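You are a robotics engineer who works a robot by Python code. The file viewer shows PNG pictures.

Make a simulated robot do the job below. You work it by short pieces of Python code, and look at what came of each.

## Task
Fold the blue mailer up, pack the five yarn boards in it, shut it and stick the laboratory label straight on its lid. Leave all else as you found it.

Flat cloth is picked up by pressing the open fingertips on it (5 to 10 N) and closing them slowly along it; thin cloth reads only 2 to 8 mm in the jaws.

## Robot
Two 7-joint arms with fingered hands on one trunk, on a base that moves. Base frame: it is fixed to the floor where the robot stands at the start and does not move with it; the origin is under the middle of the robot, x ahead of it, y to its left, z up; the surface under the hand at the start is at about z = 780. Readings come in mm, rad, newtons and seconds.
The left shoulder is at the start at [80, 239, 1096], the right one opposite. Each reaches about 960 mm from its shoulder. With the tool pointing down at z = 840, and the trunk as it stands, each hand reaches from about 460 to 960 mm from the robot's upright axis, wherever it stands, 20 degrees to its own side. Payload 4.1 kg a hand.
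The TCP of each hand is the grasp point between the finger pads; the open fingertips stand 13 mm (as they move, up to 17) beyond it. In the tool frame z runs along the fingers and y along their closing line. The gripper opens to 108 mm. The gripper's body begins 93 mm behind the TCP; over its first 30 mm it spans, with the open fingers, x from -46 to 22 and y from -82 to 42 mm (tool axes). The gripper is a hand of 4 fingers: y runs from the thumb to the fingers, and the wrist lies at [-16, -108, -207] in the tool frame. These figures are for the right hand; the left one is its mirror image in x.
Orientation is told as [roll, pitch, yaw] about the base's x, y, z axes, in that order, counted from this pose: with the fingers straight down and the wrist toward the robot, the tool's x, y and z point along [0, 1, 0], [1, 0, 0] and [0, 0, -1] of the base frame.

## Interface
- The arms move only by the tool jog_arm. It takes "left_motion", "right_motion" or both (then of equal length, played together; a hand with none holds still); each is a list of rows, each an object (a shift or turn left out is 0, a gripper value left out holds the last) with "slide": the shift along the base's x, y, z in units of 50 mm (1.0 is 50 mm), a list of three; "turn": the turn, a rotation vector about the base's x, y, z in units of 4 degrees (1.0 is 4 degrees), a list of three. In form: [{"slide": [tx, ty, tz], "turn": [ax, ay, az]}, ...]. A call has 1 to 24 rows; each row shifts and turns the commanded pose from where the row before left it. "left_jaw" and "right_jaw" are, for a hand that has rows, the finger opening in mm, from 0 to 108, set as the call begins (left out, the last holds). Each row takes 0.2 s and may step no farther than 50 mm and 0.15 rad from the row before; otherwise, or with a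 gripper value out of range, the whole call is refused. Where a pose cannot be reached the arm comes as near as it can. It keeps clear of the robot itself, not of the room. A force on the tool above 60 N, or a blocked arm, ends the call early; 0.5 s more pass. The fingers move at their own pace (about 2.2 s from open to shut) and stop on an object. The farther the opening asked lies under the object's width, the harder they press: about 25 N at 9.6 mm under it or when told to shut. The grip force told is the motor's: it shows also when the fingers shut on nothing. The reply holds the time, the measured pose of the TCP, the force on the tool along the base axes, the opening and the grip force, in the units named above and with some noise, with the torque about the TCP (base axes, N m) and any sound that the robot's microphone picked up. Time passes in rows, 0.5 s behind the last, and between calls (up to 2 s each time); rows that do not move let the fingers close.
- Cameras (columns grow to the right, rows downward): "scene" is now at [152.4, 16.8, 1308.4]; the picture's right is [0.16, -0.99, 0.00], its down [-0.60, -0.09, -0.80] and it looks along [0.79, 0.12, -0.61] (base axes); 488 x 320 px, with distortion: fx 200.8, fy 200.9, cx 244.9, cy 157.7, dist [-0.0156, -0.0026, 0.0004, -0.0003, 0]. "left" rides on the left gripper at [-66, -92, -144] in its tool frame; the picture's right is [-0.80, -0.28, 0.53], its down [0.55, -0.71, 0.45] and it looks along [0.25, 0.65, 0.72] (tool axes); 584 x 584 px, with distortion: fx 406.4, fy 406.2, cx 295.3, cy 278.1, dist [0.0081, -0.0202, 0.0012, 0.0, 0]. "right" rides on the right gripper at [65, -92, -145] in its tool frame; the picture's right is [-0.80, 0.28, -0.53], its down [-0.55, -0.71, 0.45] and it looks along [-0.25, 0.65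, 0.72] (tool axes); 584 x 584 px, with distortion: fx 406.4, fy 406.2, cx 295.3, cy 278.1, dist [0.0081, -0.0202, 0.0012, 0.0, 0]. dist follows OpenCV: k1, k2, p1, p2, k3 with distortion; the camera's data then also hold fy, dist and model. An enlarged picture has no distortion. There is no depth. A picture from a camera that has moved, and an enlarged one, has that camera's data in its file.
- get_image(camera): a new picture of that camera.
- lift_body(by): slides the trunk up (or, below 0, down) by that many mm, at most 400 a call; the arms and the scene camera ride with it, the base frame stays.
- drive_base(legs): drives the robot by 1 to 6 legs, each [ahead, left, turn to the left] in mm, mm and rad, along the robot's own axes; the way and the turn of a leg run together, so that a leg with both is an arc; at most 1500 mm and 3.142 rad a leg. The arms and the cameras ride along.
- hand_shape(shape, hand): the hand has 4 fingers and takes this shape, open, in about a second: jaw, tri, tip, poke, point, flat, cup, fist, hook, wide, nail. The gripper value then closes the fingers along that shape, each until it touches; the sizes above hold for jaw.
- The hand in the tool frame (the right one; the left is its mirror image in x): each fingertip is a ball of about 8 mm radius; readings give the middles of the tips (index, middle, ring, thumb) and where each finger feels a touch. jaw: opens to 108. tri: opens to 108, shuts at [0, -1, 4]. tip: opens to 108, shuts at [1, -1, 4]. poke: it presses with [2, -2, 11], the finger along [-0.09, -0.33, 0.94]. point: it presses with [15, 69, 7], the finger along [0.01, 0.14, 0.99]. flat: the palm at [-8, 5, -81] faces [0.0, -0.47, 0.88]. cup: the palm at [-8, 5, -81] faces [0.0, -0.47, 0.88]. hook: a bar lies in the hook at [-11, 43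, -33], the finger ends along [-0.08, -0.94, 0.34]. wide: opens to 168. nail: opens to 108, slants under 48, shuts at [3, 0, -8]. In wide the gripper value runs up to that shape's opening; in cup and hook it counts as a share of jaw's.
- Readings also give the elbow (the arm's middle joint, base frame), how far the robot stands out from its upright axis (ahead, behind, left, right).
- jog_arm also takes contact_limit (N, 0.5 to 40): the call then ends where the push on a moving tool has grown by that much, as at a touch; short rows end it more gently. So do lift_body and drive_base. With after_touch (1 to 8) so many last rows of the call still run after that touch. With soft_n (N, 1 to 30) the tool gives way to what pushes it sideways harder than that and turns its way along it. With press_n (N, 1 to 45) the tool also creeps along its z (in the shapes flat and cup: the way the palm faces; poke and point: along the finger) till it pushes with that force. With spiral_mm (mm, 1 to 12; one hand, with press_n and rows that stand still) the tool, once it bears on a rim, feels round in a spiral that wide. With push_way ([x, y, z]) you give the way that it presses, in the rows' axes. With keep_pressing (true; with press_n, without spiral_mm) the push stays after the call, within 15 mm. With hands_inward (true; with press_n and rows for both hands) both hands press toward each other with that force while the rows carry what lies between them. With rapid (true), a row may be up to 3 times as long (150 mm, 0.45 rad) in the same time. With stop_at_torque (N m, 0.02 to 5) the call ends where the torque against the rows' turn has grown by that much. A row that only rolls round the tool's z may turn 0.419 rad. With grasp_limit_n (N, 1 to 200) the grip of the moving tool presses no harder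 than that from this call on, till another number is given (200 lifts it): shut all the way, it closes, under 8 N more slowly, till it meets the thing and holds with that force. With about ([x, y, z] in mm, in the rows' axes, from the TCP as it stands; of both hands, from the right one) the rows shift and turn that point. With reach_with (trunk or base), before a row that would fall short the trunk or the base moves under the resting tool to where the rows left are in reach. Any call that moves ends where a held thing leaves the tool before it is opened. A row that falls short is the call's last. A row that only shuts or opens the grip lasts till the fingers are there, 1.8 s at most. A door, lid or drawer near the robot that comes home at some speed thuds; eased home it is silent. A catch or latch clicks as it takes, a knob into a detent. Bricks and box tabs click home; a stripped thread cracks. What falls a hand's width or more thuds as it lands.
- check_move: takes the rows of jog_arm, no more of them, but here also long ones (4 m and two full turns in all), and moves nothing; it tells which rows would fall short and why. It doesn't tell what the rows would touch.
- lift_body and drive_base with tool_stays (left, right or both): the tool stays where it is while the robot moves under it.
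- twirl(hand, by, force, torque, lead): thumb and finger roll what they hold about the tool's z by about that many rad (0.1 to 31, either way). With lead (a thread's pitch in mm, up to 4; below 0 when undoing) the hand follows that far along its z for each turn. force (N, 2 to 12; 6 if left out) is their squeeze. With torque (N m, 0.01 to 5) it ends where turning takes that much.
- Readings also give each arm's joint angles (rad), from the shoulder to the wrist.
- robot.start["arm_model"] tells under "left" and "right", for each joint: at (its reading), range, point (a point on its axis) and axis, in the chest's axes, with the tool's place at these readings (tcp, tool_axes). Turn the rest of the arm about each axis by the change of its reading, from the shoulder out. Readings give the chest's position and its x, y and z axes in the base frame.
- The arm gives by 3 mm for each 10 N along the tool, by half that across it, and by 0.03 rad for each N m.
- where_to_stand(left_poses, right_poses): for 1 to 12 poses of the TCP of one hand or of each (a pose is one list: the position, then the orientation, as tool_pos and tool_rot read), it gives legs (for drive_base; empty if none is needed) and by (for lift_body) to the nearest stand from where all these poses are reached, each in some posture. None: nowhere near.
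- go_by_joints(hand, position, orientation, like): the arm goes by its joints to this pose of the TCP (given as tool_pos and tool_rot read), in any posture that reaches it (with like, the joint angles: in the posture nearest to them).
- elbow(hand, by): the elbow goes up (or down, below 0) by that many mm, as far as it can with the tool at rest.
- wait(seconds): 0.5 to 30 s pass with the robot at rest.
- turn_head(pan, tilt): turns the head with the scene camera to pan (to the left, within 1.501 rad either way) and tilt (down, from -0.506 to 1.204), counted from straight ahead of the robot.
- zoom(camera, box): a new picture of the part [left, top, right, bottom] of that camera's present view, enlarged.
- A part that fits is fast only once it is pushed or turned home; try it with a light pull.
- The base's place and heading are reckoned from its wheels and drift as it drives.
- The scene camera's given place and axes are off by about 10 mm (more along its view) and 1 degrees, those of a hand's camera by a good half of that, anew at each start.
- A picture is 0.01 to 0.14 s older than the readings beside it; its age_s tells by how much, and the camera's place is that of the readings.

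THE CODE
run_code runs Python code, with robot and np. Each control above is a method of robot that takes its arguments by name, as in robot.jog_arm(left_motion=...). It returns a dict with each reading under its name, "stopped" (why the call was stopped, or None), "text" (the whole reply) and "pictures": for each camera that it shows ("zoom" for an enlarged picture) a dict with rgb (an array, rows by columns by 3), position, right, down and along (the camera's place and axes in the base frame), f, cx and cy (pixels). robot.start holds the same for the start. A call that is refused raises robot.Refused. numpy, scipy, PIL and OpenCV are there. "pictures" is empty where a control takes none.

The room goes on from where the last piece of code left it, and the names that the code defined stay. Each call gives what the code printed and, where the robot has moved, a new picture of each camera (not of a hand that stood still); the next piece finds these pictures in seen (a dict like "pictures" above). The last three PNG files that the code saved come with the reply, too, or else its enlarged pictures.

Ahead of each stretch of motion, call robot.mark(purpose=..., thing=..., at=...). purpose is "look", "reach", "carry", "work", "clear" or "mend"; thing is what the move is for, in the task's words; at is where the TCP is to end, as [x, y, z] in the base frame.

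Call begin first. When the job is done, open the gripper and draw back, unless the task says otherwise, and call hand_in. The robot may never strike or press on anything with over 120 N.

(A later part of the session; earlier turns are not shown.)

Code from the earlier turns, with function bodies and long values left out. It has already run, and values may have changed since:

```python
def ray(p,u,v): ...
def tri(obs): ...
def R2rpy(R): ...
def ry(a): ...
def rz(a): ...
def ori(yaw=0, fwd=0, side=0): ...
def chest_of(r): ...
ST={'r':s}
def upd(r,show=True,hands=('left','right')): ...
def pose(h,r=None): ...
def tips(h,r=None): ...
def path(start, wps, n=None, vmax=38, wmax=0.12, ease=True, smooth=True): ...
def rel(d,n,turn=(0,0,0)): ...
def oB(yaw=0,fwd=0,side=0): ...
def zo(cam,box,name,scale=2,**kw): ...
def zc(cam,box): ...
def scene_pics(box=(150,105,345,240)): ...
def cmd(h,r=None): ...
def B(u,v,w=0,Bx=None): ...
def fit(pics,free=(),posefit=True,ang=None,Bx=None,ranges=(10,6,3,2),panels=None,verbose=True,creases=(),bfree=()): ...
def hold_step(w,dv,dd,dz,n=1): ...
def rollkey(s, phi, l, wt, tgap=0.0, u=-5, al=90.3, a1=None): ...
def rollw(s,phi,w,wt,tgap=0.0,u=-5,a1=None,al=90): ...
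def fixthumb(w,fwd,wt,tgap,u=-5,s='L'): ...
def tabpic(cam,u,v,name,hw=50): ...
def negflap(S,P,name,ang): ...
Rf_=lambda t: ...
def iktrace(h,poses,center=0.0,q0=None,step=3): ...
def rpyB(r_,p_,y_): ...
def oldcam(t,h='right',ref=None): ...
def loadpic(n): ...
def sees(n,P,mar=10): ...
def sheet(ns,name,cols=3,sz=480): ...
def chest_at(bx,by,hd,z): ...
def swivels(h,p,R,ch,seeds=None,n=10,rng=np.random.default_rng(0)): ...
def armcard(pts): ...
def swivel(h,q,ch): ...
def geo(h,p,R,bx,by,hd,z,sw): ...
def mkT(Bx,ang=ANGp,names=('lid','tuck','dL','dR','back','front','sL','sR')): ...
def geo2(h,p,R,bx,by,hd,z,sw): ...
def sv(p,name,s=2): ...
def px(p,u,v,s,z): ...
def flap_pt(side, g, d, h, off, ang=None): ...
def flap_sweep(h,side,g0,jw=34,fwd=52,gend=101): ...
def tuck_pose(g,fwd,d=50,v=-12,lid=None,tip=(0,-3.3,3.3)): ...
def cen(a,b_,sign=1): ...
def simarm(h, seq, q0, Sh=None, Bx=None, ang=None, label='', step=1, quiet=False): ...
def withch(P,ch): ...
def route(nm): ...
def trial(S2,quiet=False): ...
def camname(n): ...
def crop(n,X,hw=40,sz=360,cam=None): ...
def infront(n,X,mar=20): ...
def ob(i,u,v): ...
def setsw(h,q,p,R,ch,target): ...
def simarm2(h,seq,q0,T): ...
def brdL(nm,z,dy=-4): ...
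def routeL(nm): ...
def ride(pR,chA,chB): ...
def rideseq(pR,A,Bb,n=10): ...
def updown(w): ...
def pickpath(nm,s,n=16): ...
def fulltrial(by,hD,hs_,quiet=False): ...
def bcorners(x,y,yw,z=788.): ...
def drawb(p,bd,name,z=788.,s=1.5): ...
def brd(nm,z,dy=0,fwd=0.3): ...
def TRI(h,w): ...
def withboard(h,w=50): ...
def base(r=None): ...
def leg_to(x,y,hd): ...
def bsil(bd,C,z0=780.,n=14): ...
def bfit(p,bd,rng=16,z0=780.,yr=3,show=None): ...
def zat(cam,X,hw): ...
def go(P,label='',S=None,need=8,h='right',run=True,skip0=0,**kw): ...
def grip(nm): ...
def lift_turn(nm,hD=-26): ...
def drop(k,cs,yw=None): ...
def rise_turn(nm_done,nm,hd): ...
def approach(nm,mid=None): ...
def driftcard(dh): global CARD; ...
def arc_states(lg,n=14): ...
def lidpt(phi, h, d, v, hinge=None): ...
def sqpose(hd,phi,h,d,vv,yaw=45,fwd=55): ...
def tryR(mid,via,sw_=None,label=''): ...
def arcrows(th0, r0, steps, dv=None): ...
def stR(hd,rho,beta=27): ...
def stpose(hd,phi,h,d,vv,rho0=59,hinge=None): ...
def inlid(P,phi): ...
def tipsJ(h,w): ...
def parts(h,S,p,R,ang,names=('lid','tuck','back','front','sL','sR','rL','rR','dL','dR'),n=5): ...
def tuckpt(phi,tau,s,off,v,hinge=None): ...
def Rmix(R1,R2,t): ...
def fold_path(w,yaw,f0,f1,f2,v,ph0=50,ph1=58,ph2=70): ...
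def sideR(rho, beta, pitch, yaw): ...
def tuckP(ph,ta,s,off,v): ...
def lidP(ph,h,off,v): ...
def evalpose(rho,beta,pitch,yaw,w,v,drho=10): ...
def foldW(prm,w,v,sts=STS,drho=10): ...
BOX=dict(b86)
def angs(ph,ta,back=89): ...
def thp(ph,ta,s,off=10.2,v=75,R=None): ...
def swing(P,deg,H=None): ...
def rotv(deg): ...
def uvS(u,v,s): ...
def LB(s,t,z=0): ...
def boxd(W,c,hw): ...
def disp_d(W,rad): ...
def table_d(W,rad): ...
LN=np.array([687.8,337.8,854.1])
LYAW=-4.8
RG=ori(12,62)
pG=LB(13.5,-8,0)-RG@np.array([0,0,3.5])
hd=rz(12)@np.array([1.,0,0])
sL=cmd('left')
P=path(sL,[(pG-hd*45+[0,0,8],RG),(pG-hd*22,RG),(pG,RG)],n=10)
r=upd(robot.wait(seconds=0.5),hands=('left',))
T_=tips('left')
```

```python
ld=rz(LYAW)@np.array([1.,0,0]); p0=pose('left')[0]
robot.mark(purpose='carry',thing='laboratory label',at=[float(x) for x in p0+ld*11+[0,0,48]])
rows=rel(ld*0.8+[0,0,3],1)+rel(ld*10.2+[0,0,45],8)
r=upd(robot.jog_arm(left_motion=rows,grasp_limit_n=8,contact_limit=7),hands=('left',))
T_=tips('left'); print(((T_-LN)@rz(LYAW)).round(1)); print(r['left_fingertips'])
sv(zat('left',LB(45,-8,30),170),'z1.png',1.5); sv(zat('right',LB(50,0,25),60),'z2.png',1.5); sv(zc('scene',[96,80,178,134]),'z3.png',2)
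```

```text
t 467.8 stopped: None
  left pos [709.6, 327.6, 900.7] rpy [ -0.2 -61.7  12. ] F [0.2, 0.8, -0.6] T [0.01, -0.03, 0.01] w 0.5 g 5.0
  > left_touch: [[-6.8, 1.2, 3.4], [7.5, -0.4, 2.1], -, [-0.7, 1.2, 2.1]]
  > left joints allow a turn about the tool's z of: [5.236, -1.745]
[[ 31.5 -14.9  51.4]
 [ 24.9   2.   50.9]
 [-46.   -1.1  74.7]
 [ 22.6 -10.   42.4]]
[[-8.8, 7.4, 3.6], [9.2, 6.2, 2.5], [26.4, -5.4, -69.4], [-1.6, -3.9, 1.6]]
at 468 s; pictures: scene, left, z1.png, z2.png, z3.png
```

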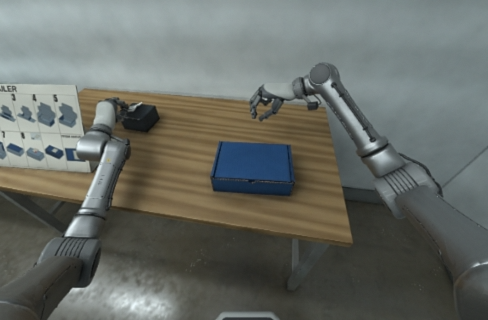

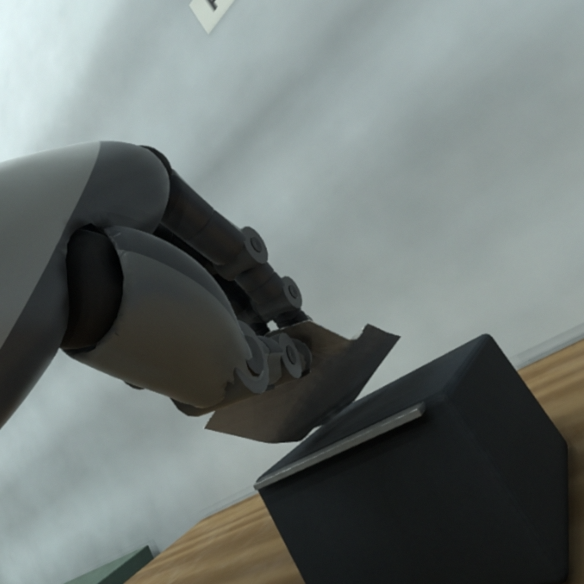

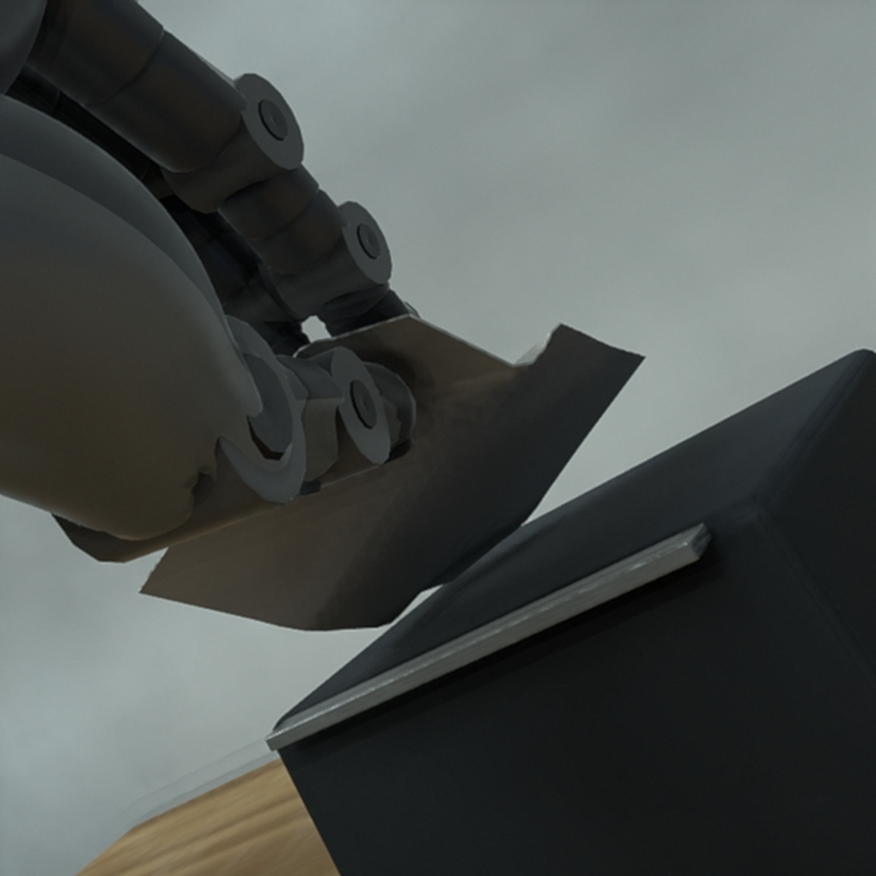

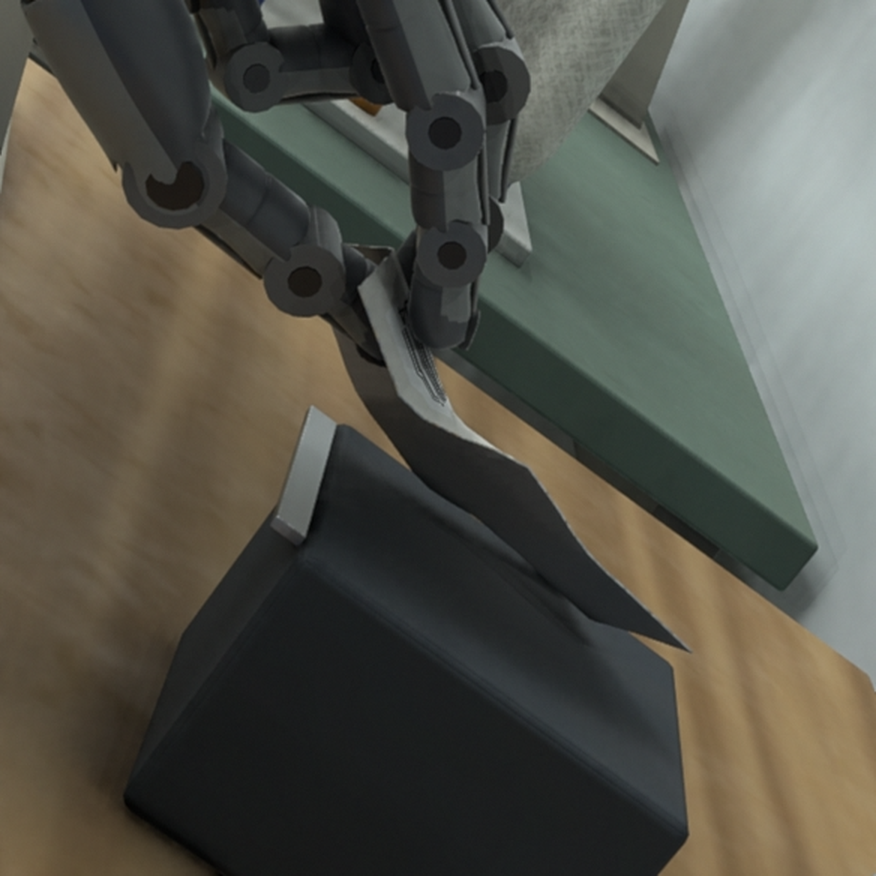

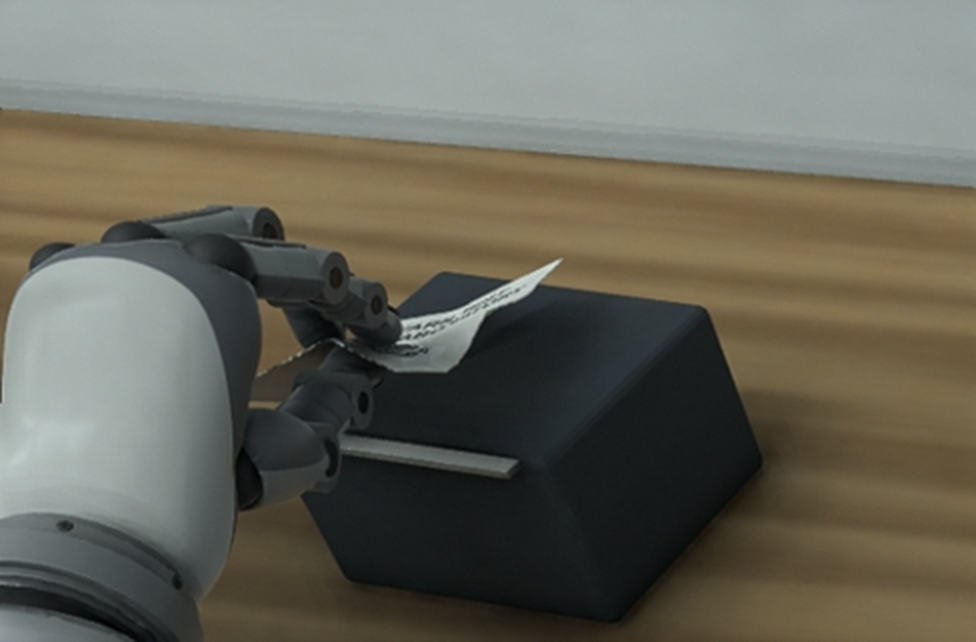

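```python
p0=pose('left')[0]
robot.mark(purpose='carry',thing='laboratory label',at=[float(x) for x in p0+ld*8+[0,-4,42]])
r=upd(robot.jog_arm(left_motion=rel(ld*6+[0,0,18],3)+rel(ld*2+[0,-4,24],3),contact_limit=5),hands=('left',))
print(r['left_fingertips']); pc=pose('left')[0]
zl1=zat('left',pc+ld*35+[0,0,-15],170); zr1=zat('right',pc+ld*35+[0,0,-15],60); zs1=zat('scene',pc+ld*35+[0,0,-15],41)
sv(zl1,'z1.png',1.5); sv(zr1,'z2.png',1.5); sv(zs1,'z3.png',2)
```

```text
t 470.1 stopped: None
  left pos [719.1, 322.5, 943.4] rpy [ -0.2 -61.9  12.1] F [-0.3, -0.7, 0.0] T [0.01, -0.01, -0.05] w 0.6 g 5.8
  > left_touch: [[-5.6, 3.0, 3.5], [5.3, -1.2, 1.0], -, [-1.0, 1.3, 2.7]]
  > left joints allow a turn about the tool's z of: [5.236, -1.396]
[[-8.8, 7.4, 3.6], [7.6, 4.2, 3.8], [26.4, -5.4, -69.4], [-1.6, -3.9, 1.6]]
at 470 s; pictures: scene, left, z1.png, z2.png, z3.png
```

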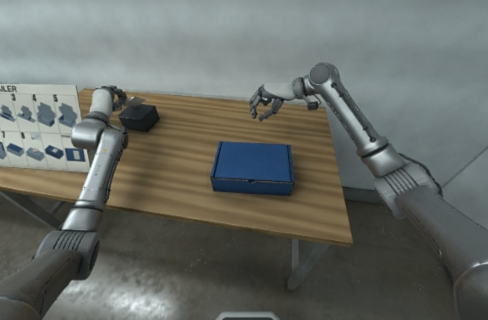

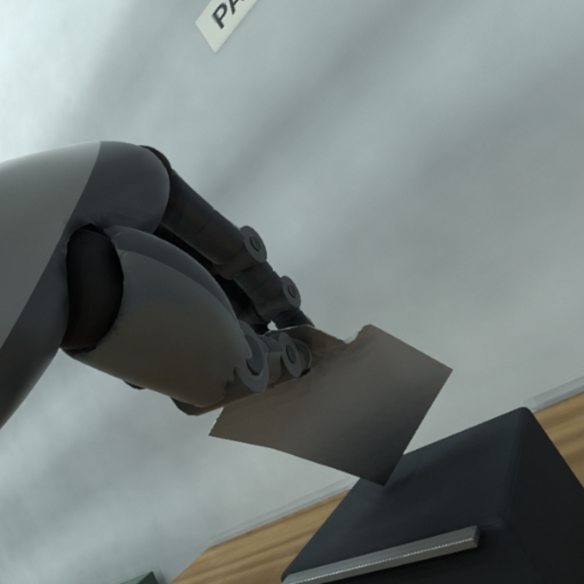

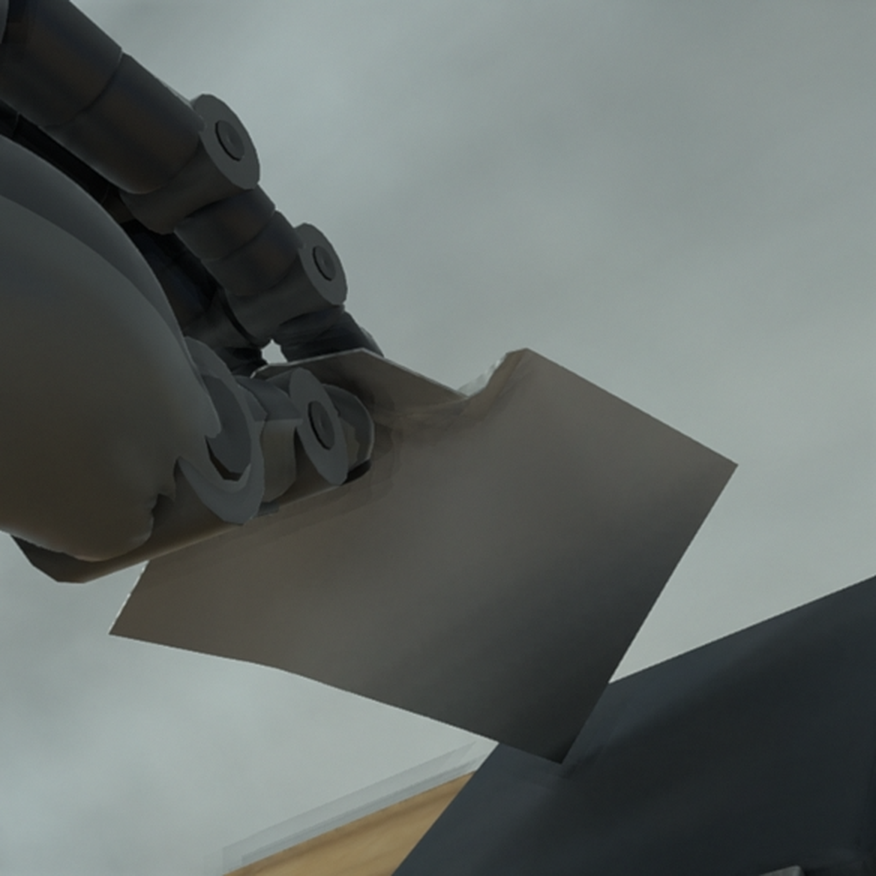

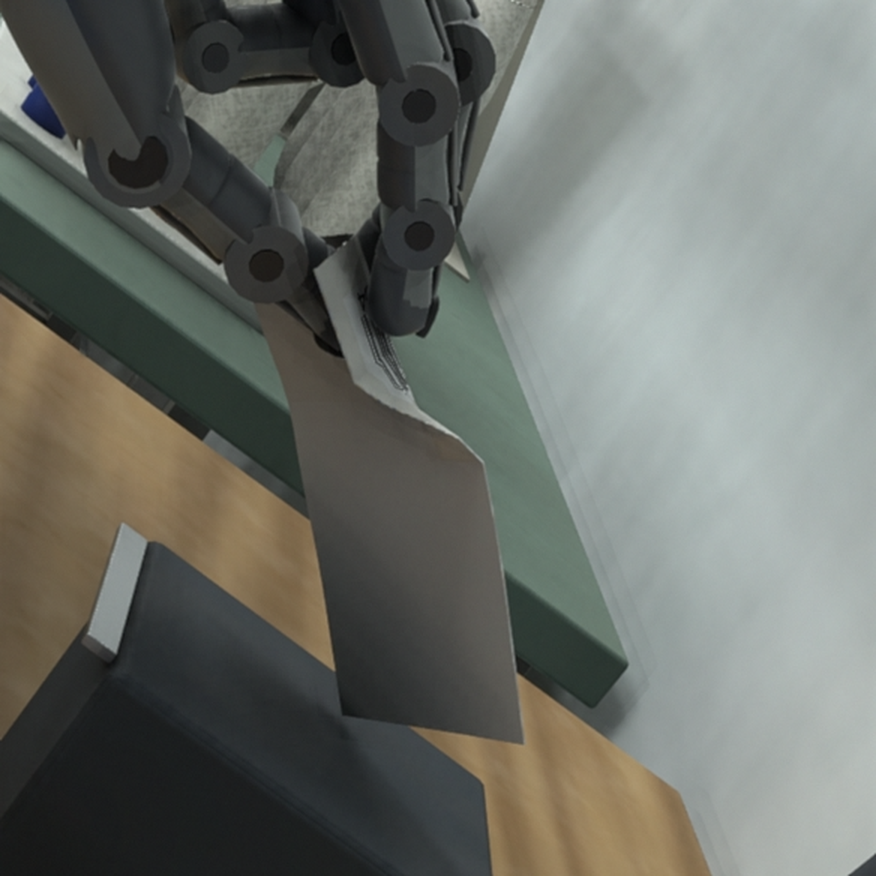

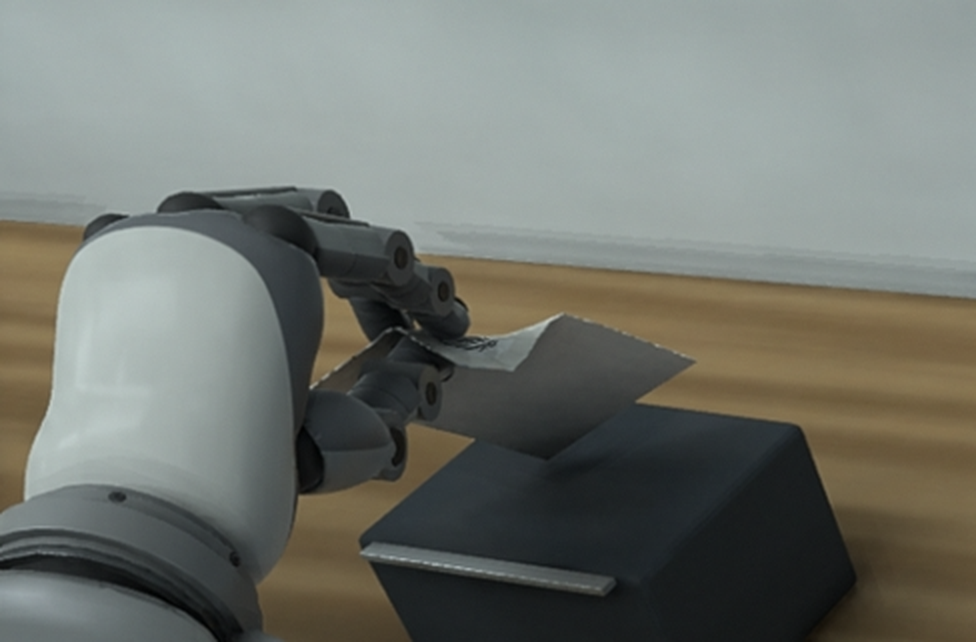

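```python
def tri3(l=None,r_=None,s=None,Z=None):
    zl,zr,zs=Z; o=[]
    if l: o.append((zl,*uvS(*l,1.5)))
    if r_: o.append((zr,*uvS(*r_,1.5)))
    if s: o.append((zs,*uvS(*s,2)))
    return tri(o)
Z=(zl1,zr1,zs1); V={}
for k,l,r_,s in [('nR',(362,350),(314,269),None),('v1',(467,397),(354,383),(513,370)),('v2',(526,348),(483,461),(563,314)),('fR',(737,464),(522,743),(695,362)),('fL',(562,764),(342,714),(547,458)),('nL',(109,633),(256,302),None),('nM',(255,372),None,(400,329))]:
    X,e=tri3(l,r_,s,Z); V[k]=X; print(k,X.round(1),((X-pc)@rz(LYAW)).round(1),np.round(e,1))
for a_,b_ in [('nR','v1'),('v1','v2'),('v2','fR'),('fR','fL'),('fL','nL'),('nL','nM'),('nM','nR')]: print(a_,b_,round(np.linalg.norm(V[a_]-V[b_]),1))
nn=np.cross(V['fR']-V['fL'],V['fL']-V['nL']); nn/=np.linalg.norm(nn); print('normal',(nn@rz(LYAW)).round(2), 'v2 off plane',(V['v2']-V['fL'])@nn,'nM',(V['nM']-V['fL'])@nn,'v1',(V['v1']-V['fL'])@nn,'nR',(V['nR']-V['fL'])@nn)
print(((tips('left')-pc)@rz(LYAW)).round(1))
```

```text
nR [704.  297.4 945. ] [-13.  -26.3   1.6] [0.4 0.4]
v1 [724.5 296.6 931.3] [  7.6 -25.4 -12.1] [0.4 0.5 0.8]
v2 [757.2 295.7 934.4] [ 40.2 -23.5  -9. ] [0.5 0.7 0.8]
fR [801.5 286.2 891.8] [ 85.1 -29.3 -51.6] [0.6 0.7 1.2]
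fL [781.9 349.4 856.9] [ 60.3  32.1 -86.5] [0.9 0.3 1. ]
nL [709.1 372.4 924.6] [-14.1  48.9 -18.8] [4.3 4.3]
nM [710.  319.5 952.2] [-8.8 -3.8  8.8] [0.2 0.2]
nR v1 24.7
v1 v2 32.8
v2 fR 62.2
fR fL 74.8
fL nL 102.0
nL nM 59.7
nM nR 24.0
normal [0.62 0.56 0.55] v2 off plane -1.424139039390583 nM -11.191532802691697 v1 -24.472718922082517 nR -30.365276077439596
[[  8.9  -6.5   4.8]
 [  2.9   8.8   1.9]
 [-68.7   7.   27.9]
 [  0.1  -1.7  -4.2]]
at 470 s; pictures: none, as the robot has not moved
```

```python
robot.mark(purpose='carry',thing='laboratory label',at=[float(x) for x in pc])
r=upd(robot.jog_arm(left_motion=rel([0,0,0],3),grasp_limit_n=3),hands=('left',))
print(r['left_fingertips']); pc=pose('left')[0]
zl1=zat('left',pc+ld*35+[0,0,-15],170); zr1=zat('right',pc+ld*35+[0,0,-15],60); zs1=zat('scene',pc+ld*35+[0,0,-15],41)
sv(zl1,'z1.png',1.5); sv(zr1,'z2.png',1.5); sv(zs1,'z3.png',2)
```

```text
t 471.1 stopped: None
  left pos [719.0, 322.6, 943.0] rpy [ -0.2 -61.8  12.2] F [0.0, 0.4, 0.0] T [-0.04, 0.0, 0.03] w 0.3 g 3.1
  > left_mean force: [-0.17, 0.11, 0.22]
  > left_touch: [[-5.7, 1.0, 3.5], -, -, [-0.8, 1.2, 3.7]]
  > right_mean force: [-0.03, -0.01, -0.3]
  > left joints allow a turn about the tool's z of: [5.236, -1.396]
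[[-8.8, 7.4, 3.6], [10.1, 5.5, 3.7], [27.0, -7.1, -65.8], [-2.0, -4.8, 3.5]]
at 471 s; pictures: scene, z1.png, z2.png, z3.png
```

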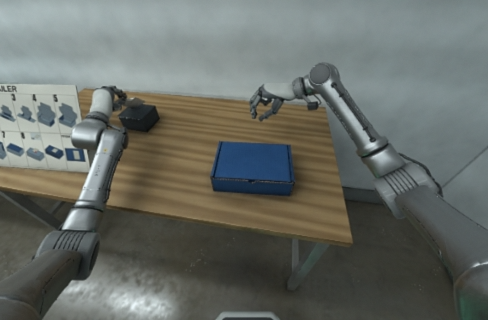

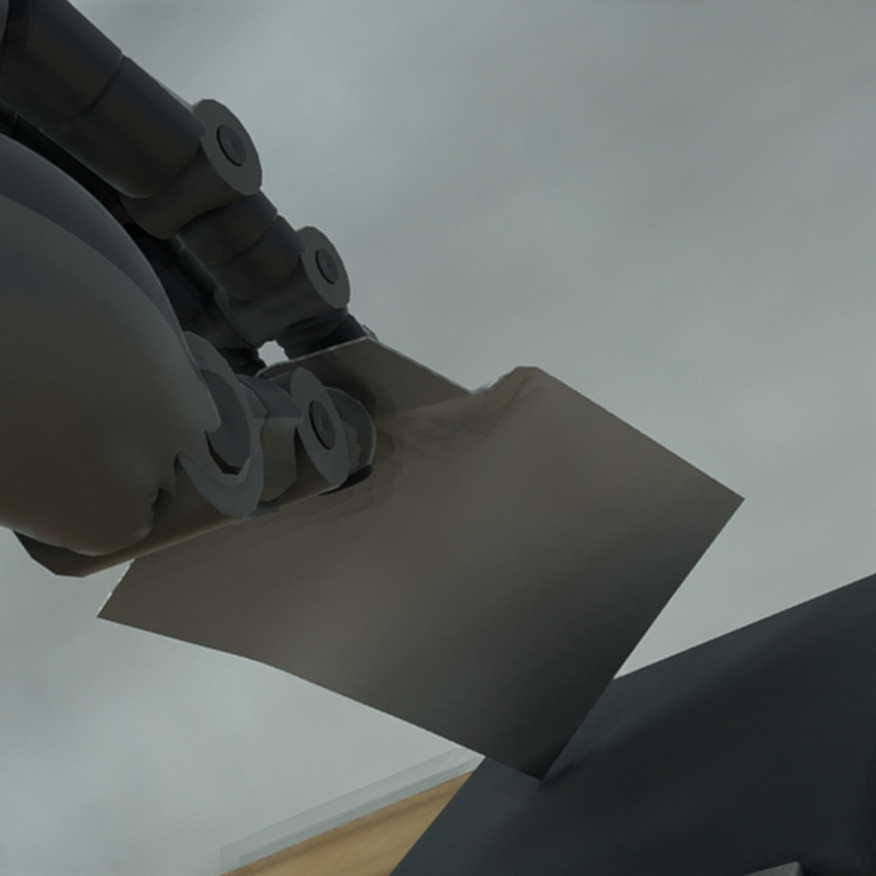

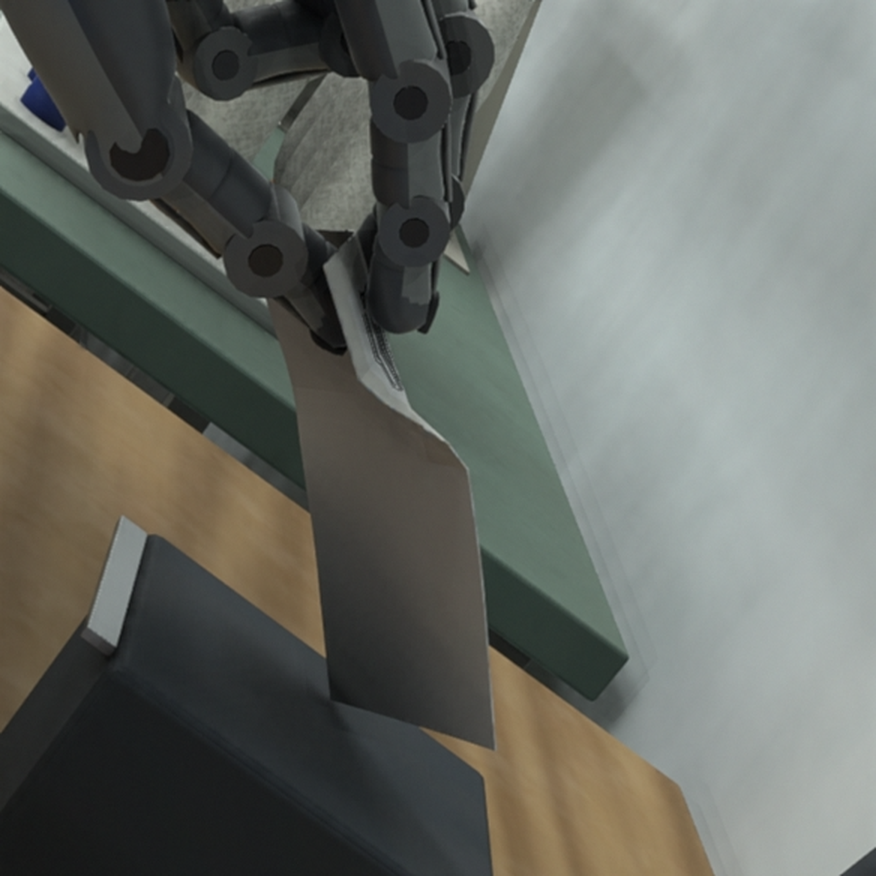

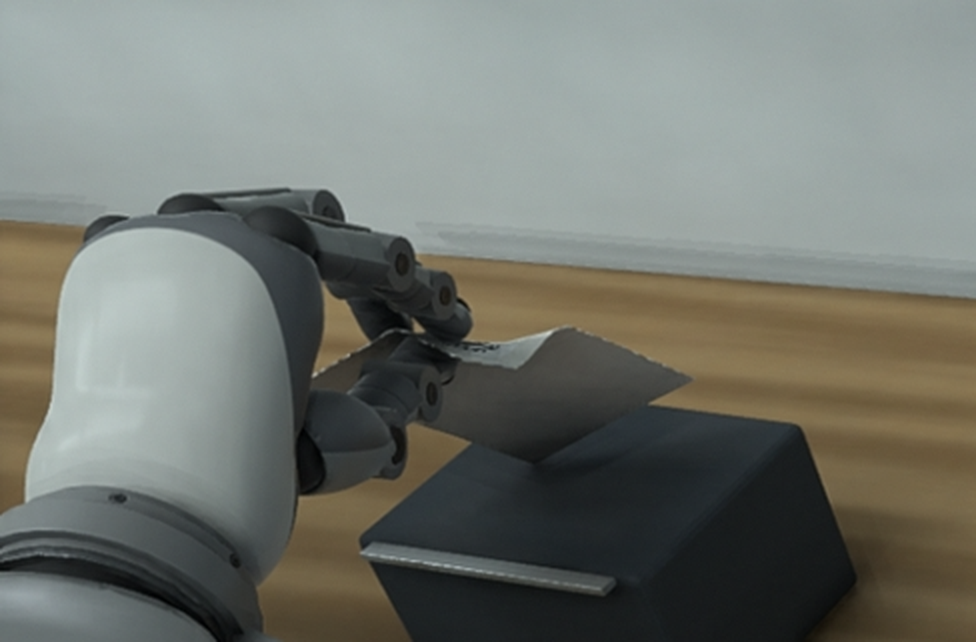

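```python
Z=(zl1,zr1,zs1); V={}
for k,l,r_,s in [('nR',(366,337),(324,264),None),('v1',(474,392),(358,376),(517,367)),('v2',(530,367),(467,467),(563,327)),('fR',(744,499),(494,750),(691,380)),('fL',(541,780),(331,700),(533,462)),('nL',(97,617),None,None),('nM',(258,374),None,(400,329))]:
    if r_ is None and s is None: continue
    X,e=tri3(l,r_,s,Z); V[k]=X; print(k,X.round(1),((X-pc)@rz(LYAW)).round(1),np.round(e,1))
C_,d_=ray(zl1,*uvS(97,617,1.5)); ts=np.linspace(100,300,2001); XX=C_+ts[:,None]*d_/np.linalg.norm(d_); dd=np.linalg.norm(XX-V['fL'],axis=1); 
for L_ in (110,114): 
    j=np.argmin(np.abs(dd-L_)+(ts>200)*99); print(L_,XX[j].round(1),np.linalg.norm(XX[j]-V['nM']))
V['nL']=XX[np.argmin(np.abs(dd-113)+(ts>200)*99)]
pc,Rc=pose('left'); VT={k:(X-pc)@Rc for k,X in V.items()}
ef=V['fL']-V['fR']; print('far edge',np.linalg.norm(ef),'roll',np.degrees(np.arcsin(ef[2]/np.linalg.norm(ef)))); ef/=np.linalg.norm(ef)
el=(V['fL']-V['nL'])/np.linalg.norm(V['fL']-V['nL'])+(V['fR']-V['v2'])/np.linalg.norm(V['fR']-V['v2']); print('square',el@ef/2); el-=ef*(el@ef); el/=np.linalg.norm(el)
Fl=np.c_[el,ef,np.cross(el,ef)]; FT=Rc.T@Fl   # label frame in the tool frame
fm=(VT['fL']+VT['fR'])/2; print('pinch in label frame',(-fm@FT).round(1))
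for slope in (55,45,38,30):
    Rw=rz(BOX['yaw'])@ry(slope); Rh=Rw@FT.T
    print(slope,'rpy',np.degrees(R2rpy(Rh)).round(0),'wrist',(Rh@np.array([16,-108,-207])).round(0),'cam',(Rh@np.array([-65,-100,-156])).round(0),'tcp rel far mid',(-Rh@fm).round(0))
```

```text
nR [705.8 296.8 946. ] [-11.  -26.8   3. ] [0.3 0.3]
v1 [725.3 295.6 931.7] [  8.6 -26.3 -11.3] [0.8 0.6 0.5]
v2 [756.2 296.9 930.2] [ 39.2 -22.5 -12.8] [0.5 0.7 1.1]
fR [799.3 288.9 885. ] [ 82.8 -26.8 -58. ] [0.9 0.6 1.3]
fL [780.2 355.  855.5] [ 58.3  37.4 -87.5] [0.8 0.1 0.9]
nM [711.2 320.4 951.5] [-7.6 -2.9  8.5] [0. 0.]
110 [701.6 367.3 931.6] 51.90204074812859
114 [695.2 360.5 931.3] 47.64921301391115
far edge 74.856245999903 roll -23.173264708896642
square 0.008471793575709522
pinch in label frame [-100.9  -10.1   -1.8]
55 rpy [ 35. -48. -31.] wrist [-230.   15.   40.] cam [-189.  -53.  -13.] tcp rel far mid [-59. -13.  82.]
45 rpy [ 45. -56. -39.] wrist [-234.   15.   -0.] cam [-183.  -53.  -46.] tcp rel far mid [-72. -14.  70.]
38 rpy [ 54. -61. -47.] wrist [-232.   15.  -29.] cam [-176.  -52.  -68.] tcp rel far mid [-80. -15.  61.]
30 rpy [ 69. -65. -60.] wrist [-226.   16.  -60.] cam [-165.  -52.  -93.] tcp rel far mid [-88. -15.  49.]
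at 471 s; pictures: none, as the robot has not moved
```

```python
pics=scene_pics((190,120,320,206))+[zc('right',[0,150,300,450])]
g=angs(91.3,88,89.5); g['front']=85.5
a,b=fit(pics,free=['lid'],ang=g,ranges=(4,3,2),posefit=True,bfree=())
zo('scene',[190,120,320,206],'z1.png',ang=a,Bx=b)
BOX=dict(b); ANG=dict(a)
r=ST['r']; ch=chest_of(r); qL=np.array(r['left_joint angles']); qR=np.array(r['right_joint angles']); sL=cmd('left')
def labpose(slope,u=57,v=-20,w=77.5):
    Rh=rz(BOX['yaw'])@ry(slope)@FT.T; return (B(u,v,w)-Rh@fm,Rh)
Ph=labpose(50,w=100); Pt_=labpose(50); Pe=(B(57-92,-33,118),labpose(40)[1])
P=path(sL,[(sL[0]+[-15,-15,28],None),(np.array([610,100,985.]),Rmix(sL[1],Ph[1],0.5)),(Ph[0]+[5,60,8],Ph[1]),Ph,Pt_,Pe],n=40)
for dx,dy,dh,dz in [(0,0,0,0),(0,0,0,100),(-80,-80,0,0),(-110,-150,0,0),(-100,-100,0,60)]:
    c2=(ch[0]+[dx,dy,dz],rz(dh)@ch[1])
    q=simarm('left',withch(P[:14],ch)+withch(P[14:32],c2),qL,Sh=TRI('left',0),ang=ANG,label='hover %s'%((dx,dy,dz),))
    q=simarm('left',withch(P[32:],c2),q,Sh=TRI('left',0),ang=ANG,label='     end')
    for yaw,fwd in ((85,4),(60,4)):
        Rp_=oB(yaw,fwd,0); pp=B(48,-20,90)
        simarm('right',withch(path(pose('right'),[(pp,Rp_)],n=8),c2),qR,Sh=TRI('right',40),ang=ANG,label='     right %d'%yaw)
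```

```text
fit c [ 551.5 -213.6] yaw 4.12 {} {'lid': 96.4} inl front:158/159 back:0/10 lid:11/15 feL:41/46 beL:10/13 sL:4/30 iL:5/20 feR:0/5 beR:0/4 sR:47/48 iR:12/16 dR:0/4
hover (0, 0, 0) q [ 0.11 -0.18 -0.61  2.04 -0.78 -0.67  0.12] sw [ -8. 391.] elb [  65. -112.  777.] {'card': (66, 0), 'box': (135, 25), 'table': (83, 0), 'hcard': (27, 0), 'hbox': (90, 26), 'hdisp': (74, 0), 'wall': (347, 0), 'marg': (22, 31), 'err': (0, 31)}
     end q [-0.07 -0.15 -0.59  1.78 -1.86 -0.31  1.19] sw [-11. 448.] elb [   1. -108.  768.] {'card': (572, 0), 'box': (123, 5), 'table': (68, 7), 'hcard': (571, 0), 'hbox': (13, 7), 'hdisp': (519, 0), 'wall': (517, 0), 'marg': (4, 5), 'err': (0, 7)}
     right 85 q [ 0.87  0.52 -0.58  1.71  1.3  -1.38 -0.42] sw [ 48. 569.] elb [ 392. -588.  957.] {'card': (679, 7), 'box': (148, 7), 'table': (115, 7), 'hcard': (548, 7), 'hbox': (3, 7), 'hdisp': (462, 5), 'wall': (362, 0), 'marg': (63, 7), 'err': (0, 7)}
     right 60 q [ 0.78  0.5  -0.61  1.88  0.92 -1.35  0.08] sw [ 44. 521.] elb [ 371. -592.  927.] {'card': (676, 7), 'box': (137, 7), 'table': (85, 7), 'hcard': (554, 0), 'hbox': (4, 7), 'hdisp': (464, 0), 'wall': (364, 0), 'marg': (64, 7), 'err': (0, 7)}
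hover (0, 0, 100) q [-0.14 -0.37 -0.46  1.85 -0.8  -0.22 -0.03] sw [-29. 445.] elb [  -5. -187.  893.] {'card': (66, 0), 'box': (135, 25), 'table': (83, 0), 'hcard': (27, 0), 'hbox': (90, 26), 'hdisp': (74, 0), 'wall': (347, 0), 'marg': (3, 31), 'err': (0, 31)}
     end q [ 0.04  0.05 -0.71  1.55 -2.04 -0.59  1.61] sw [  6. 513.] elb [ 26. -30. 863.] {'card': (544, 7), 'box': (123, 5), 'table': (68, 7), 'hcard': (571, 0), 'hbox': (13, 7), 'hdisp': (519, 0), 'wall': (517, 0), 'marg': (3, 2), 'err': (0, 7)}
     right 85 q [ 0.75  0.46 -0.63  1.6   1.22 -1.27 -0.57] sw [ 46. 593.] elb [ 364. -579. 1013.] {'card': (679, 7), 'box': (162, 7), 'table': (171, 7), 'hcard': (548, 7), 'hbox': (3, 7), 'hdisp': (462, 5), 'wall': (362, 0), 'marg': (73, 7), 'err': (0, 7)}
     right 60 q [ 0.64  0.42 -0.63  1.75  0.81 -1.22 -0.06] sw [ 39. 547.] elb [ 330. -580.  977.] {'card': (676, 7), 'box': (150, 7), 'table': (135, 7), 'hcard': (554, 0), 'hbox': (4, 7), 'hdisp': (464, 0), 'wall': (364, 0), 'marg': (76, 7), 'err': (0, 7)}
hover (-80, -80, 0) q [ 0.3  -0.03 -0.41  1.92 -0.54 -0.62  0.13] sw [  2. 437.] elb [  52. -125.  787.] {'card': (66, 0), 'box': (135, 25), 'table': (83, 0), 'hcard': (27, 0), 'hbox': (90, 26), 'hdisp': (74, 0), 'wall': (347, 0), 'marg': (37, 31), 'err': (0, 31)}
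     end q [ 0.02 -0.37 -0.28  1.73 -0.86 -0.01  0.07] sw [-26. 475.] elb [ -34. -255.  792.] {'card': (578, 0), 'box': (123, 5), 'table': (70, 7), 'hcard': (571, 0), 'hbox': (13, 7), 'hdisp': (519, 0), 'wall': (517, 0), 'marg': (3, 7), 'err': (-2, 7)}
     right 85 q [ 1.1   0.31 -0.62  1.19  1.32 -1.31 -0.62] sw [ 45. 666.] elb [ 350. -562. 1009.] {'card': (679, 7), 'box': (159, 7), 'table': (167, 7), 'hcard': (548, 7), 'hbox': (3, 7), 'hdisp': (462, 5), 'wall': (362, 0), 'marg': (68, 0), 'err': (0, 7)}
     right 60 q [ 1.    0.33 -0.67  1.43  0.95 -1.22 -0.04] sw [ 43. 620.] elb [ 333. -582.  973.] {'card': (676, 7), 'box': (149, 7), 'table': (131, 7), 'hcard': (554, 0), 'hbox': (4, 7), 'hdisp': (464, 0), 'wall': (364, 0), 'marg': (69, 0), 'err': (0, 7)}
hover (-110, -150, 0) q [ 0.36  0.12 -0.32  1.87 -0.37 -0.57  0.13] sw [ 10. 459.] elb [  41. -136.  798.] {'card': (66, 0), 'box': (135, 25), 'table': (83, 0), 'hcard': (27, 0), 'hbox': (90, 26), 'hdisp': (74, 0), 'wall': (347, 0), 'marg': (52, 31), 'err': (0, 31)}
     end q [ 0.14 -0.21 -0.21  1.7  -0.71 -0.04  0.1 ] sw [-15. 487.] elb [ -31. -262.  780.] {'card': (578, 0), 'box': (123, 5), 'table': (68, 7), 'hcard': (571, 0), 'hbox': (13, 7), 'hdisp': (519, 0), 'wall': (517, 0), 'marg': (19, 7), 'err': (0, 7)}
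     right 85 q [ 1.58 -0.05 -0.62  0.06  1.56 -1.18 -1.18] sw [-127.  720.] elb [ 296. -451. 1149.] {'card': (679, 7), 'box': (165, 7), 'table': (243, 7), 'hcard': (548, 7), 'hbox': (3, 7), 'hdisp': (462, 5), 'wall': (362, 0), 'marg': (3, 7), 'err': (-20, 0)}
     right 60 q [ 1.62 -0.08 -2.07  0.06  2.83 -0.94 -0.74] sw [-91. 718.] elb [ 285. -439. 1118.] {'card': (656, 7), 'box': (166, 7), 'table': (244, 7), 'hcard': (554, 0), 'hbox': (4, 7), 'hdisp': (464, 0), 'wall': (364, 0), 'marg': (3, 7), 'err': (-30, 7)}
hover (-100, -100, 60) q [ 0.25 -0.09 -0.3   1.77 -0.51 -0.4   0.05] sw [ -4. 479.] elb [  13. -167.  842.] {'card': (66, 0), 'box': (135, 25), 'table': (83, 0), 'hcard': (27, 0), 'hbox': (90, 26), 'hdisp': (74, 0), 'wall': (347, 0), 'marg': (31, 31), 'err': (0, 31)}
     end q [ 0.05 -0.37 -0.22  1.62 -0.37  0.1  -0.41] sw [-29. 524.] elb [ -47. -272.  852.] {'card': (578, 0), 'box': (123, 5), 'table': (68, 7), 'hcard': (571, 0), 'hbox': (13, 7), 'hdisp': (519, 0), 'wall': (517, 0), 'marg': (3, 7), 'err': (0, 7)}
     right 85 q [ 1.14  0.2  -0.64  0.9   1.32 -1.21 -0.81] sw [ 43. 702.] elb [ 325. -536. 1070.] {'card': (679, 7), 'box': (165, 7), 'table': (229, 7), 'hcard': (548, 7), 'hbox': (3, 7), 'hdisp': (462, 5), 'wall': (362, 0), 'marg': (41, 0), 'err': (-5, 0)}
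     right 60 q [ 1.    0.25 -0.7   1.21  0.94 -1.09 -0.15] sw [ 41. 657.] elb [ 306. -571. 1024.] {'card': (676, 7), 'box': (161, 7), 'table': (185, 7), 'hcard': (554, 0), 'hbox': (4, 7), 'hdisp': (464, 0), 'wall': (364, 0), 'marg': (42, 0), 'err': (0, 7)}
at 471 s; pictures: z1.png
```

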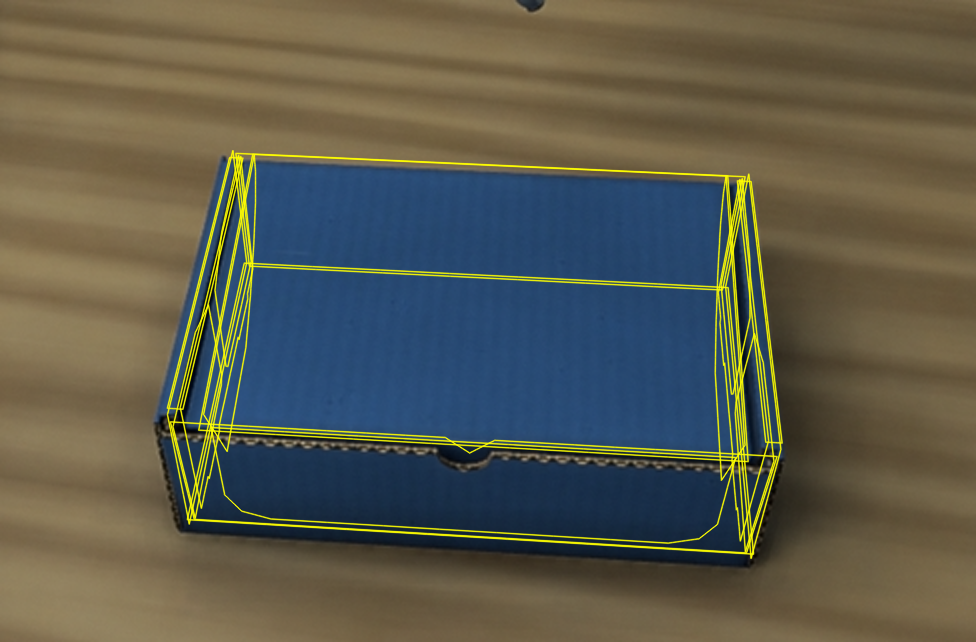

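```python
BOX.update(c=np.array([544.6,-212.2]),yaw=4.05); ANG=angs(91.3,88,89.5); ANG['front']=85.5
Ph=labpose(50,w=102); Pt_=labpose(50); Pe=(B(57-92,-33,118),labpose(40)[1])
bs=np.array(r['robot x, y, heading']); print(bs,Ph[0])
def moved(P,dx,dy,dh):
    c=np.array([bs[0],bs[1],0]); return (rz(dh)@(P[0]-c)+c+[dx,dy,0],rz(dh)@P[1])
def unmoved(P,dx,dy,dh):
    c=np.array([bs[0],bs[1],0]); return (rz(-dh)@(P[0]-c-[dx,dy,0])+c,rz(-dh)@P[1])
for dx,dy,dh in [(-50,-220,0),(-40,-260,0),(-50,-250,6),(-30,-290,6),(-70,-200,0)]:
    Pp_=unmoved(Ph,dx,dy,dh); c0=np.array([bs[0],bs[1],0]); c2=(rz(dh)@(ch[0]-c0)+c0+[dx,dy,0],rz(dh)@ch[1])
    P=path(sL,[(sL[0]+[-14,-16,26],None),((sL[0]+Pp_[0])/2+[0,0,22],Rmix(sL[1],Pp_[1],0.55)),Pp_],n=14)
    q=simarm('left',withch(P,ch),qL,Sh=TRI('left',0),ang=ANG,label='carry %s'%((dx,dy,dh),))
    q=simarm('left',withch(path(Ph,[Pt_,Pe,(Pe[0]+[-35,0,15],None)],n=12),c2),q,Sh=TRI('left',0),ang=ANG,label='     end')
    for yaw,fwd in ((80,4),(65,4)):
        Rp_=oB(yaw,fwd,0); pp=B(48,-20,90)
        simarm('right',withch(path(moved(pose('right'),dx,dy,dh),[(pp,Rp_)],n=10),c2),qR,Sh=TRI('right',40),ang=ANG,label='     right %d'%yaw)
```

```text
[ -47.6  -277.3     0.15] [ 537.49 -242.83  960.48]
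carry (-50, -220, 0) q [ 0.21  0.21 -0.36  2.09 -0.35 -0.62  0.14] sw [ 14. 399.] elb [ 89.  45. 782.] {'card': (73, 0), 'box': (128, 13), 'table': (86, 0), 'hcard': (30, 0), 'hbox': (68, 13), 'hdisp': (81, 0), 'wall': (350, 0), 'marg': (42, 13), 'err': (0, 13)}
     end q [-0.07  0.05 -0.3   2.06 -0.53 -0.16  0.11] sw [  2. 397.] elb [ -63. -246.  761.] {'card': (596, 3), 'box': (123, 4), 'table': (73, 7), 'hcard': (594, 3), 'hbox': (13, 7), 'hdisp': (539, 2), 'wall': (526, 1), 'marg': (41, 7), 'err': (0, 11)}
     right 80 q [ 1.21  0.07 -0.72  1.03  1.16 -1.16 -0.41] sw [ 43. 686.] elb [ 365. -601. 1024.] {'card': (679, 9), 'box': (164, 9), 'table': (122, 0), 'hcard': (547, 9), 'hbox': (1, 9), 'hdisp': (463, 9), 'wall': (409, 0), 'marg': (47, 9), 'err': (0, 9)}
     right 65 q [ 1.14  0.07 -0.75  1.18  0.9  -1.15 -0.04] sw [ 40. 662.] elb [ 357. -611.  997.] {'card': (677, 9), 'box': (159, 9), 'table': (120, 0), 'hcard': (554, 9), 'hbox': (1, 9), 'hdisp': (466, 9), 'wall': (409, 0), 'marg': (48, 9), 'err': (0, 9)}
carry (-40, -260, 0) q [ 0.18  0.31 -0.31  2.12 -0.27 -0.6   0.17] sw [ 20. 395.] elb [ 73.  83. 789.] {'card': (71, 0), 'box': (156, 13), 'table': (85, 0), 'hcard': (30, 0), 'hbox': (89, 13), 'hdisp': (79, 0), 'wall': (349, 0), 'marg': (39, 13), 'err': (0, 13)}
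     end q [-0.09  0.14 -0.25  2.09 -0.44 -0.15  0.11] sw [  9. 394.] elb [ -64. -250.  764.] {'card': (596, 3), 'box': (123, 4), 'table': (73, 7), 'hcard': (594, 3), 'hbox': (13, 7), 'hdisp': (539, 2), 'wall': (526, 1), 'marg': (40, 0), 'err': (0, 11)}
     right 80 q [ 1.27 -0.02 -0.73  0.91  1.16 -1.12 -0.42] sw [ 42. 700.] elb [ 366. -604. 1039.] {'card': (679, 9), 'box': (165, 9), 'table': (121, 0), 'hcard': (547, 9), 'hbox': (1, 9), 'hdisp': (463, 9), 'wall': (399, 0), 'marg': (39, 9), 'err': (0, 9)}
     right 65 q [ 1.19 -0.01 -0.76  1.07  0.88 -1.11 -0.03] sw [ 39. 677.] elb [ 359. -616. 1010.] {'card': (677, 9), 'box': (162, 9), 'table': (120, 0), 'hcard': (554, 9), 'hbox': (1, 9), 'hdisp': (466, 9), 'wall': (400, 0), 'marg': (39, 9), 'err': (0, 9)}
carry (-50, -250, 6) q [ 0.28  0.23 -0.41  2.02 -0.28 -0.58  0.15] sw [ 17. 423.] elb [115.  52. 792.] {'card': (74, 0), 'box': (108, 13), 'table': (86, 0), 'hcard': (31, 0), 'hbox': (58, 13), 'hdisp': (82, 0), 'wall': (351, 0), 'marg': (49, 13), 'err': (0, 13)}
     end q [ 0.    0.09 -0.35  2.   -0.45 -0.16  0.09] sw [  6. 418.] elb [ -64. -250.  763.] {'card': (596, 3), 'box': (123, 4), 'table': (73, 7), 'hcard': (594, 3), 'hbox': (13, 7), 'hdisp': (539, 2), 'wall': (526, 1), 'marg': (45, 7), 'err': (0, 11)}
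     right 80 q [ 1.16  0.15 -0.7   1.1   1.11 -1.17 -0.34] sw [ 43. 676.] elb [ 383. -614. 1014.] {'card': (679, 9), 'box': (163, 9), 'table': (122, 0), 'hcard': (547, 9), 'hbox': (1, 9), 'hdisp': (463, 9), 'wall': (402, 0), 'marg': (55, 9), 'err': (0, 9)}
     right 65 q [ 1.1   0.14 -0.72  1.23  0.85 -1.16  0.02] sw [ 40. 653.] elb [ 374. -621.  989.] {'card': (677, 9), 'box': (158, 9), 'table': (120, 0), 'hcard': (554, 9), 'hbox': (1, 9), 'hdisp': (466, 9), 'wall': (405, 0), 'marg': (54, 9), 'err': (0, 9)}
carry (-30, -290, 6) q [ 0.24  0.34 -0.37  2.07 -0.21 -0.55  0.17] sw [ 22. 413.] elb [ 95.  93. 798.] {'card': (72, 0), 'box': (137, 13), 'table': (86, 0), 'hcard': (30, 0), 'hbox': (73, 13), 'hdisp': (81, 0), 'wall': (350, 0), 'marg': (44, 13), 'err': (0, 13)}
     end q [-0.03  0.19 -0.31  2.05 -0.36 -0.14  0.1 ] sw [ 13. 410.] elb [ -66. -255.  767.] {'card': (596, 3), 'box': (123, 4), 'table': (73, 7), 'hcard': (594, 3), 'hbox': (13, 7), 'hdisp': (539, 2), 'wall': (526, 1), 'marg': (45, 0), 'err': (0, 11)}
     right 80 q [ 1.2   0.07 -0.72  1.04  1.08 -1.14 -0.3 ] sw [ 42. 684.] elb [ 393. -623. 1020.] {'card': (679, 9), 'box': (164, 9), 'table': (121, 0), 'hcard': (547, 9), 'hbox': (1, 9), 'hdisp': (463, 9), 'wall': (384, 0), 'marg': (47, 9), 'err': (0, 9)}
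     right 65 q [ 1.13  0.06 -0.74  1.16  0.82 -1.14  0.06] sw [ 39. 662.] elb [ 384. -629.  996.] {'card': (677, 9), 'box': (160, 9), 'table': (120, 1), 'hcard': (554, 9), 'hbox': (1, 9), 'hdisp': (466, 9), 'wall': (386, 0), 'marg': (46, 9), 'err': (0, 9)}
carry (-70, -200, 0) q [ 0.25  0.15 -0.36  2.03 -0.38 -0.62  0.13] sw [ 11. 416.] elb [108.  23. 784.] {'card': (73, 0), 'box': (109, 13), 'table': (86, 0), 'hcard': (30, 0), 'hbox': (58, 13), 'hdisp': (81, 0), 'wall': (351, 0), 'marg': (49, 13), 'err': (0, 13)}
     end q [-0.03 -0.01 -0.31  2.   -0.58 -0.16  0.1 ] sw [ -2. 412.] elb [ -63. -245.  762.] {'card': (596, 3), 'box': (123, 4), 'table': (73, 7), 'hcard': (594, 3), 'hbox': (13, 7), 'hdisp': (539, 2), 'wall': (526, 1), 'marg': (35, 7), 'err': (0, 11)}
     right 80 q [ 1.22  0.09 -0.7   0.98  1.2  -1.17 -0.48] sw [ 43. 692.] elb [ 350. -587. 1031.] {'card': (679, 9), 'box': (164, 9), 'table': (123, 0), 'hcard': (547, 9), 'hbox': (1, 9), 'hdisp': (463, 9), 'wall': (427, 0), 'marg': (50, 9), 'err': (0, 9)}
     right 65 q [ 1.15  0.1  -0.73  1.14  0.94 -1.14 -0.1 ] sw [ 41. 667.] elb [ 342. -600. 1003.] {'card': (677, 9), 'box': (160, 9), 'table': (121, 0), 'hcard': (554, 9), 'hbox': (1, 9), 'hdisp': (466, 9), 'wall': (428, 0), 'marg': (51, 9), 'err': (0, 9)}
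at 471 s; pictures: none, as the robot has not moved
```

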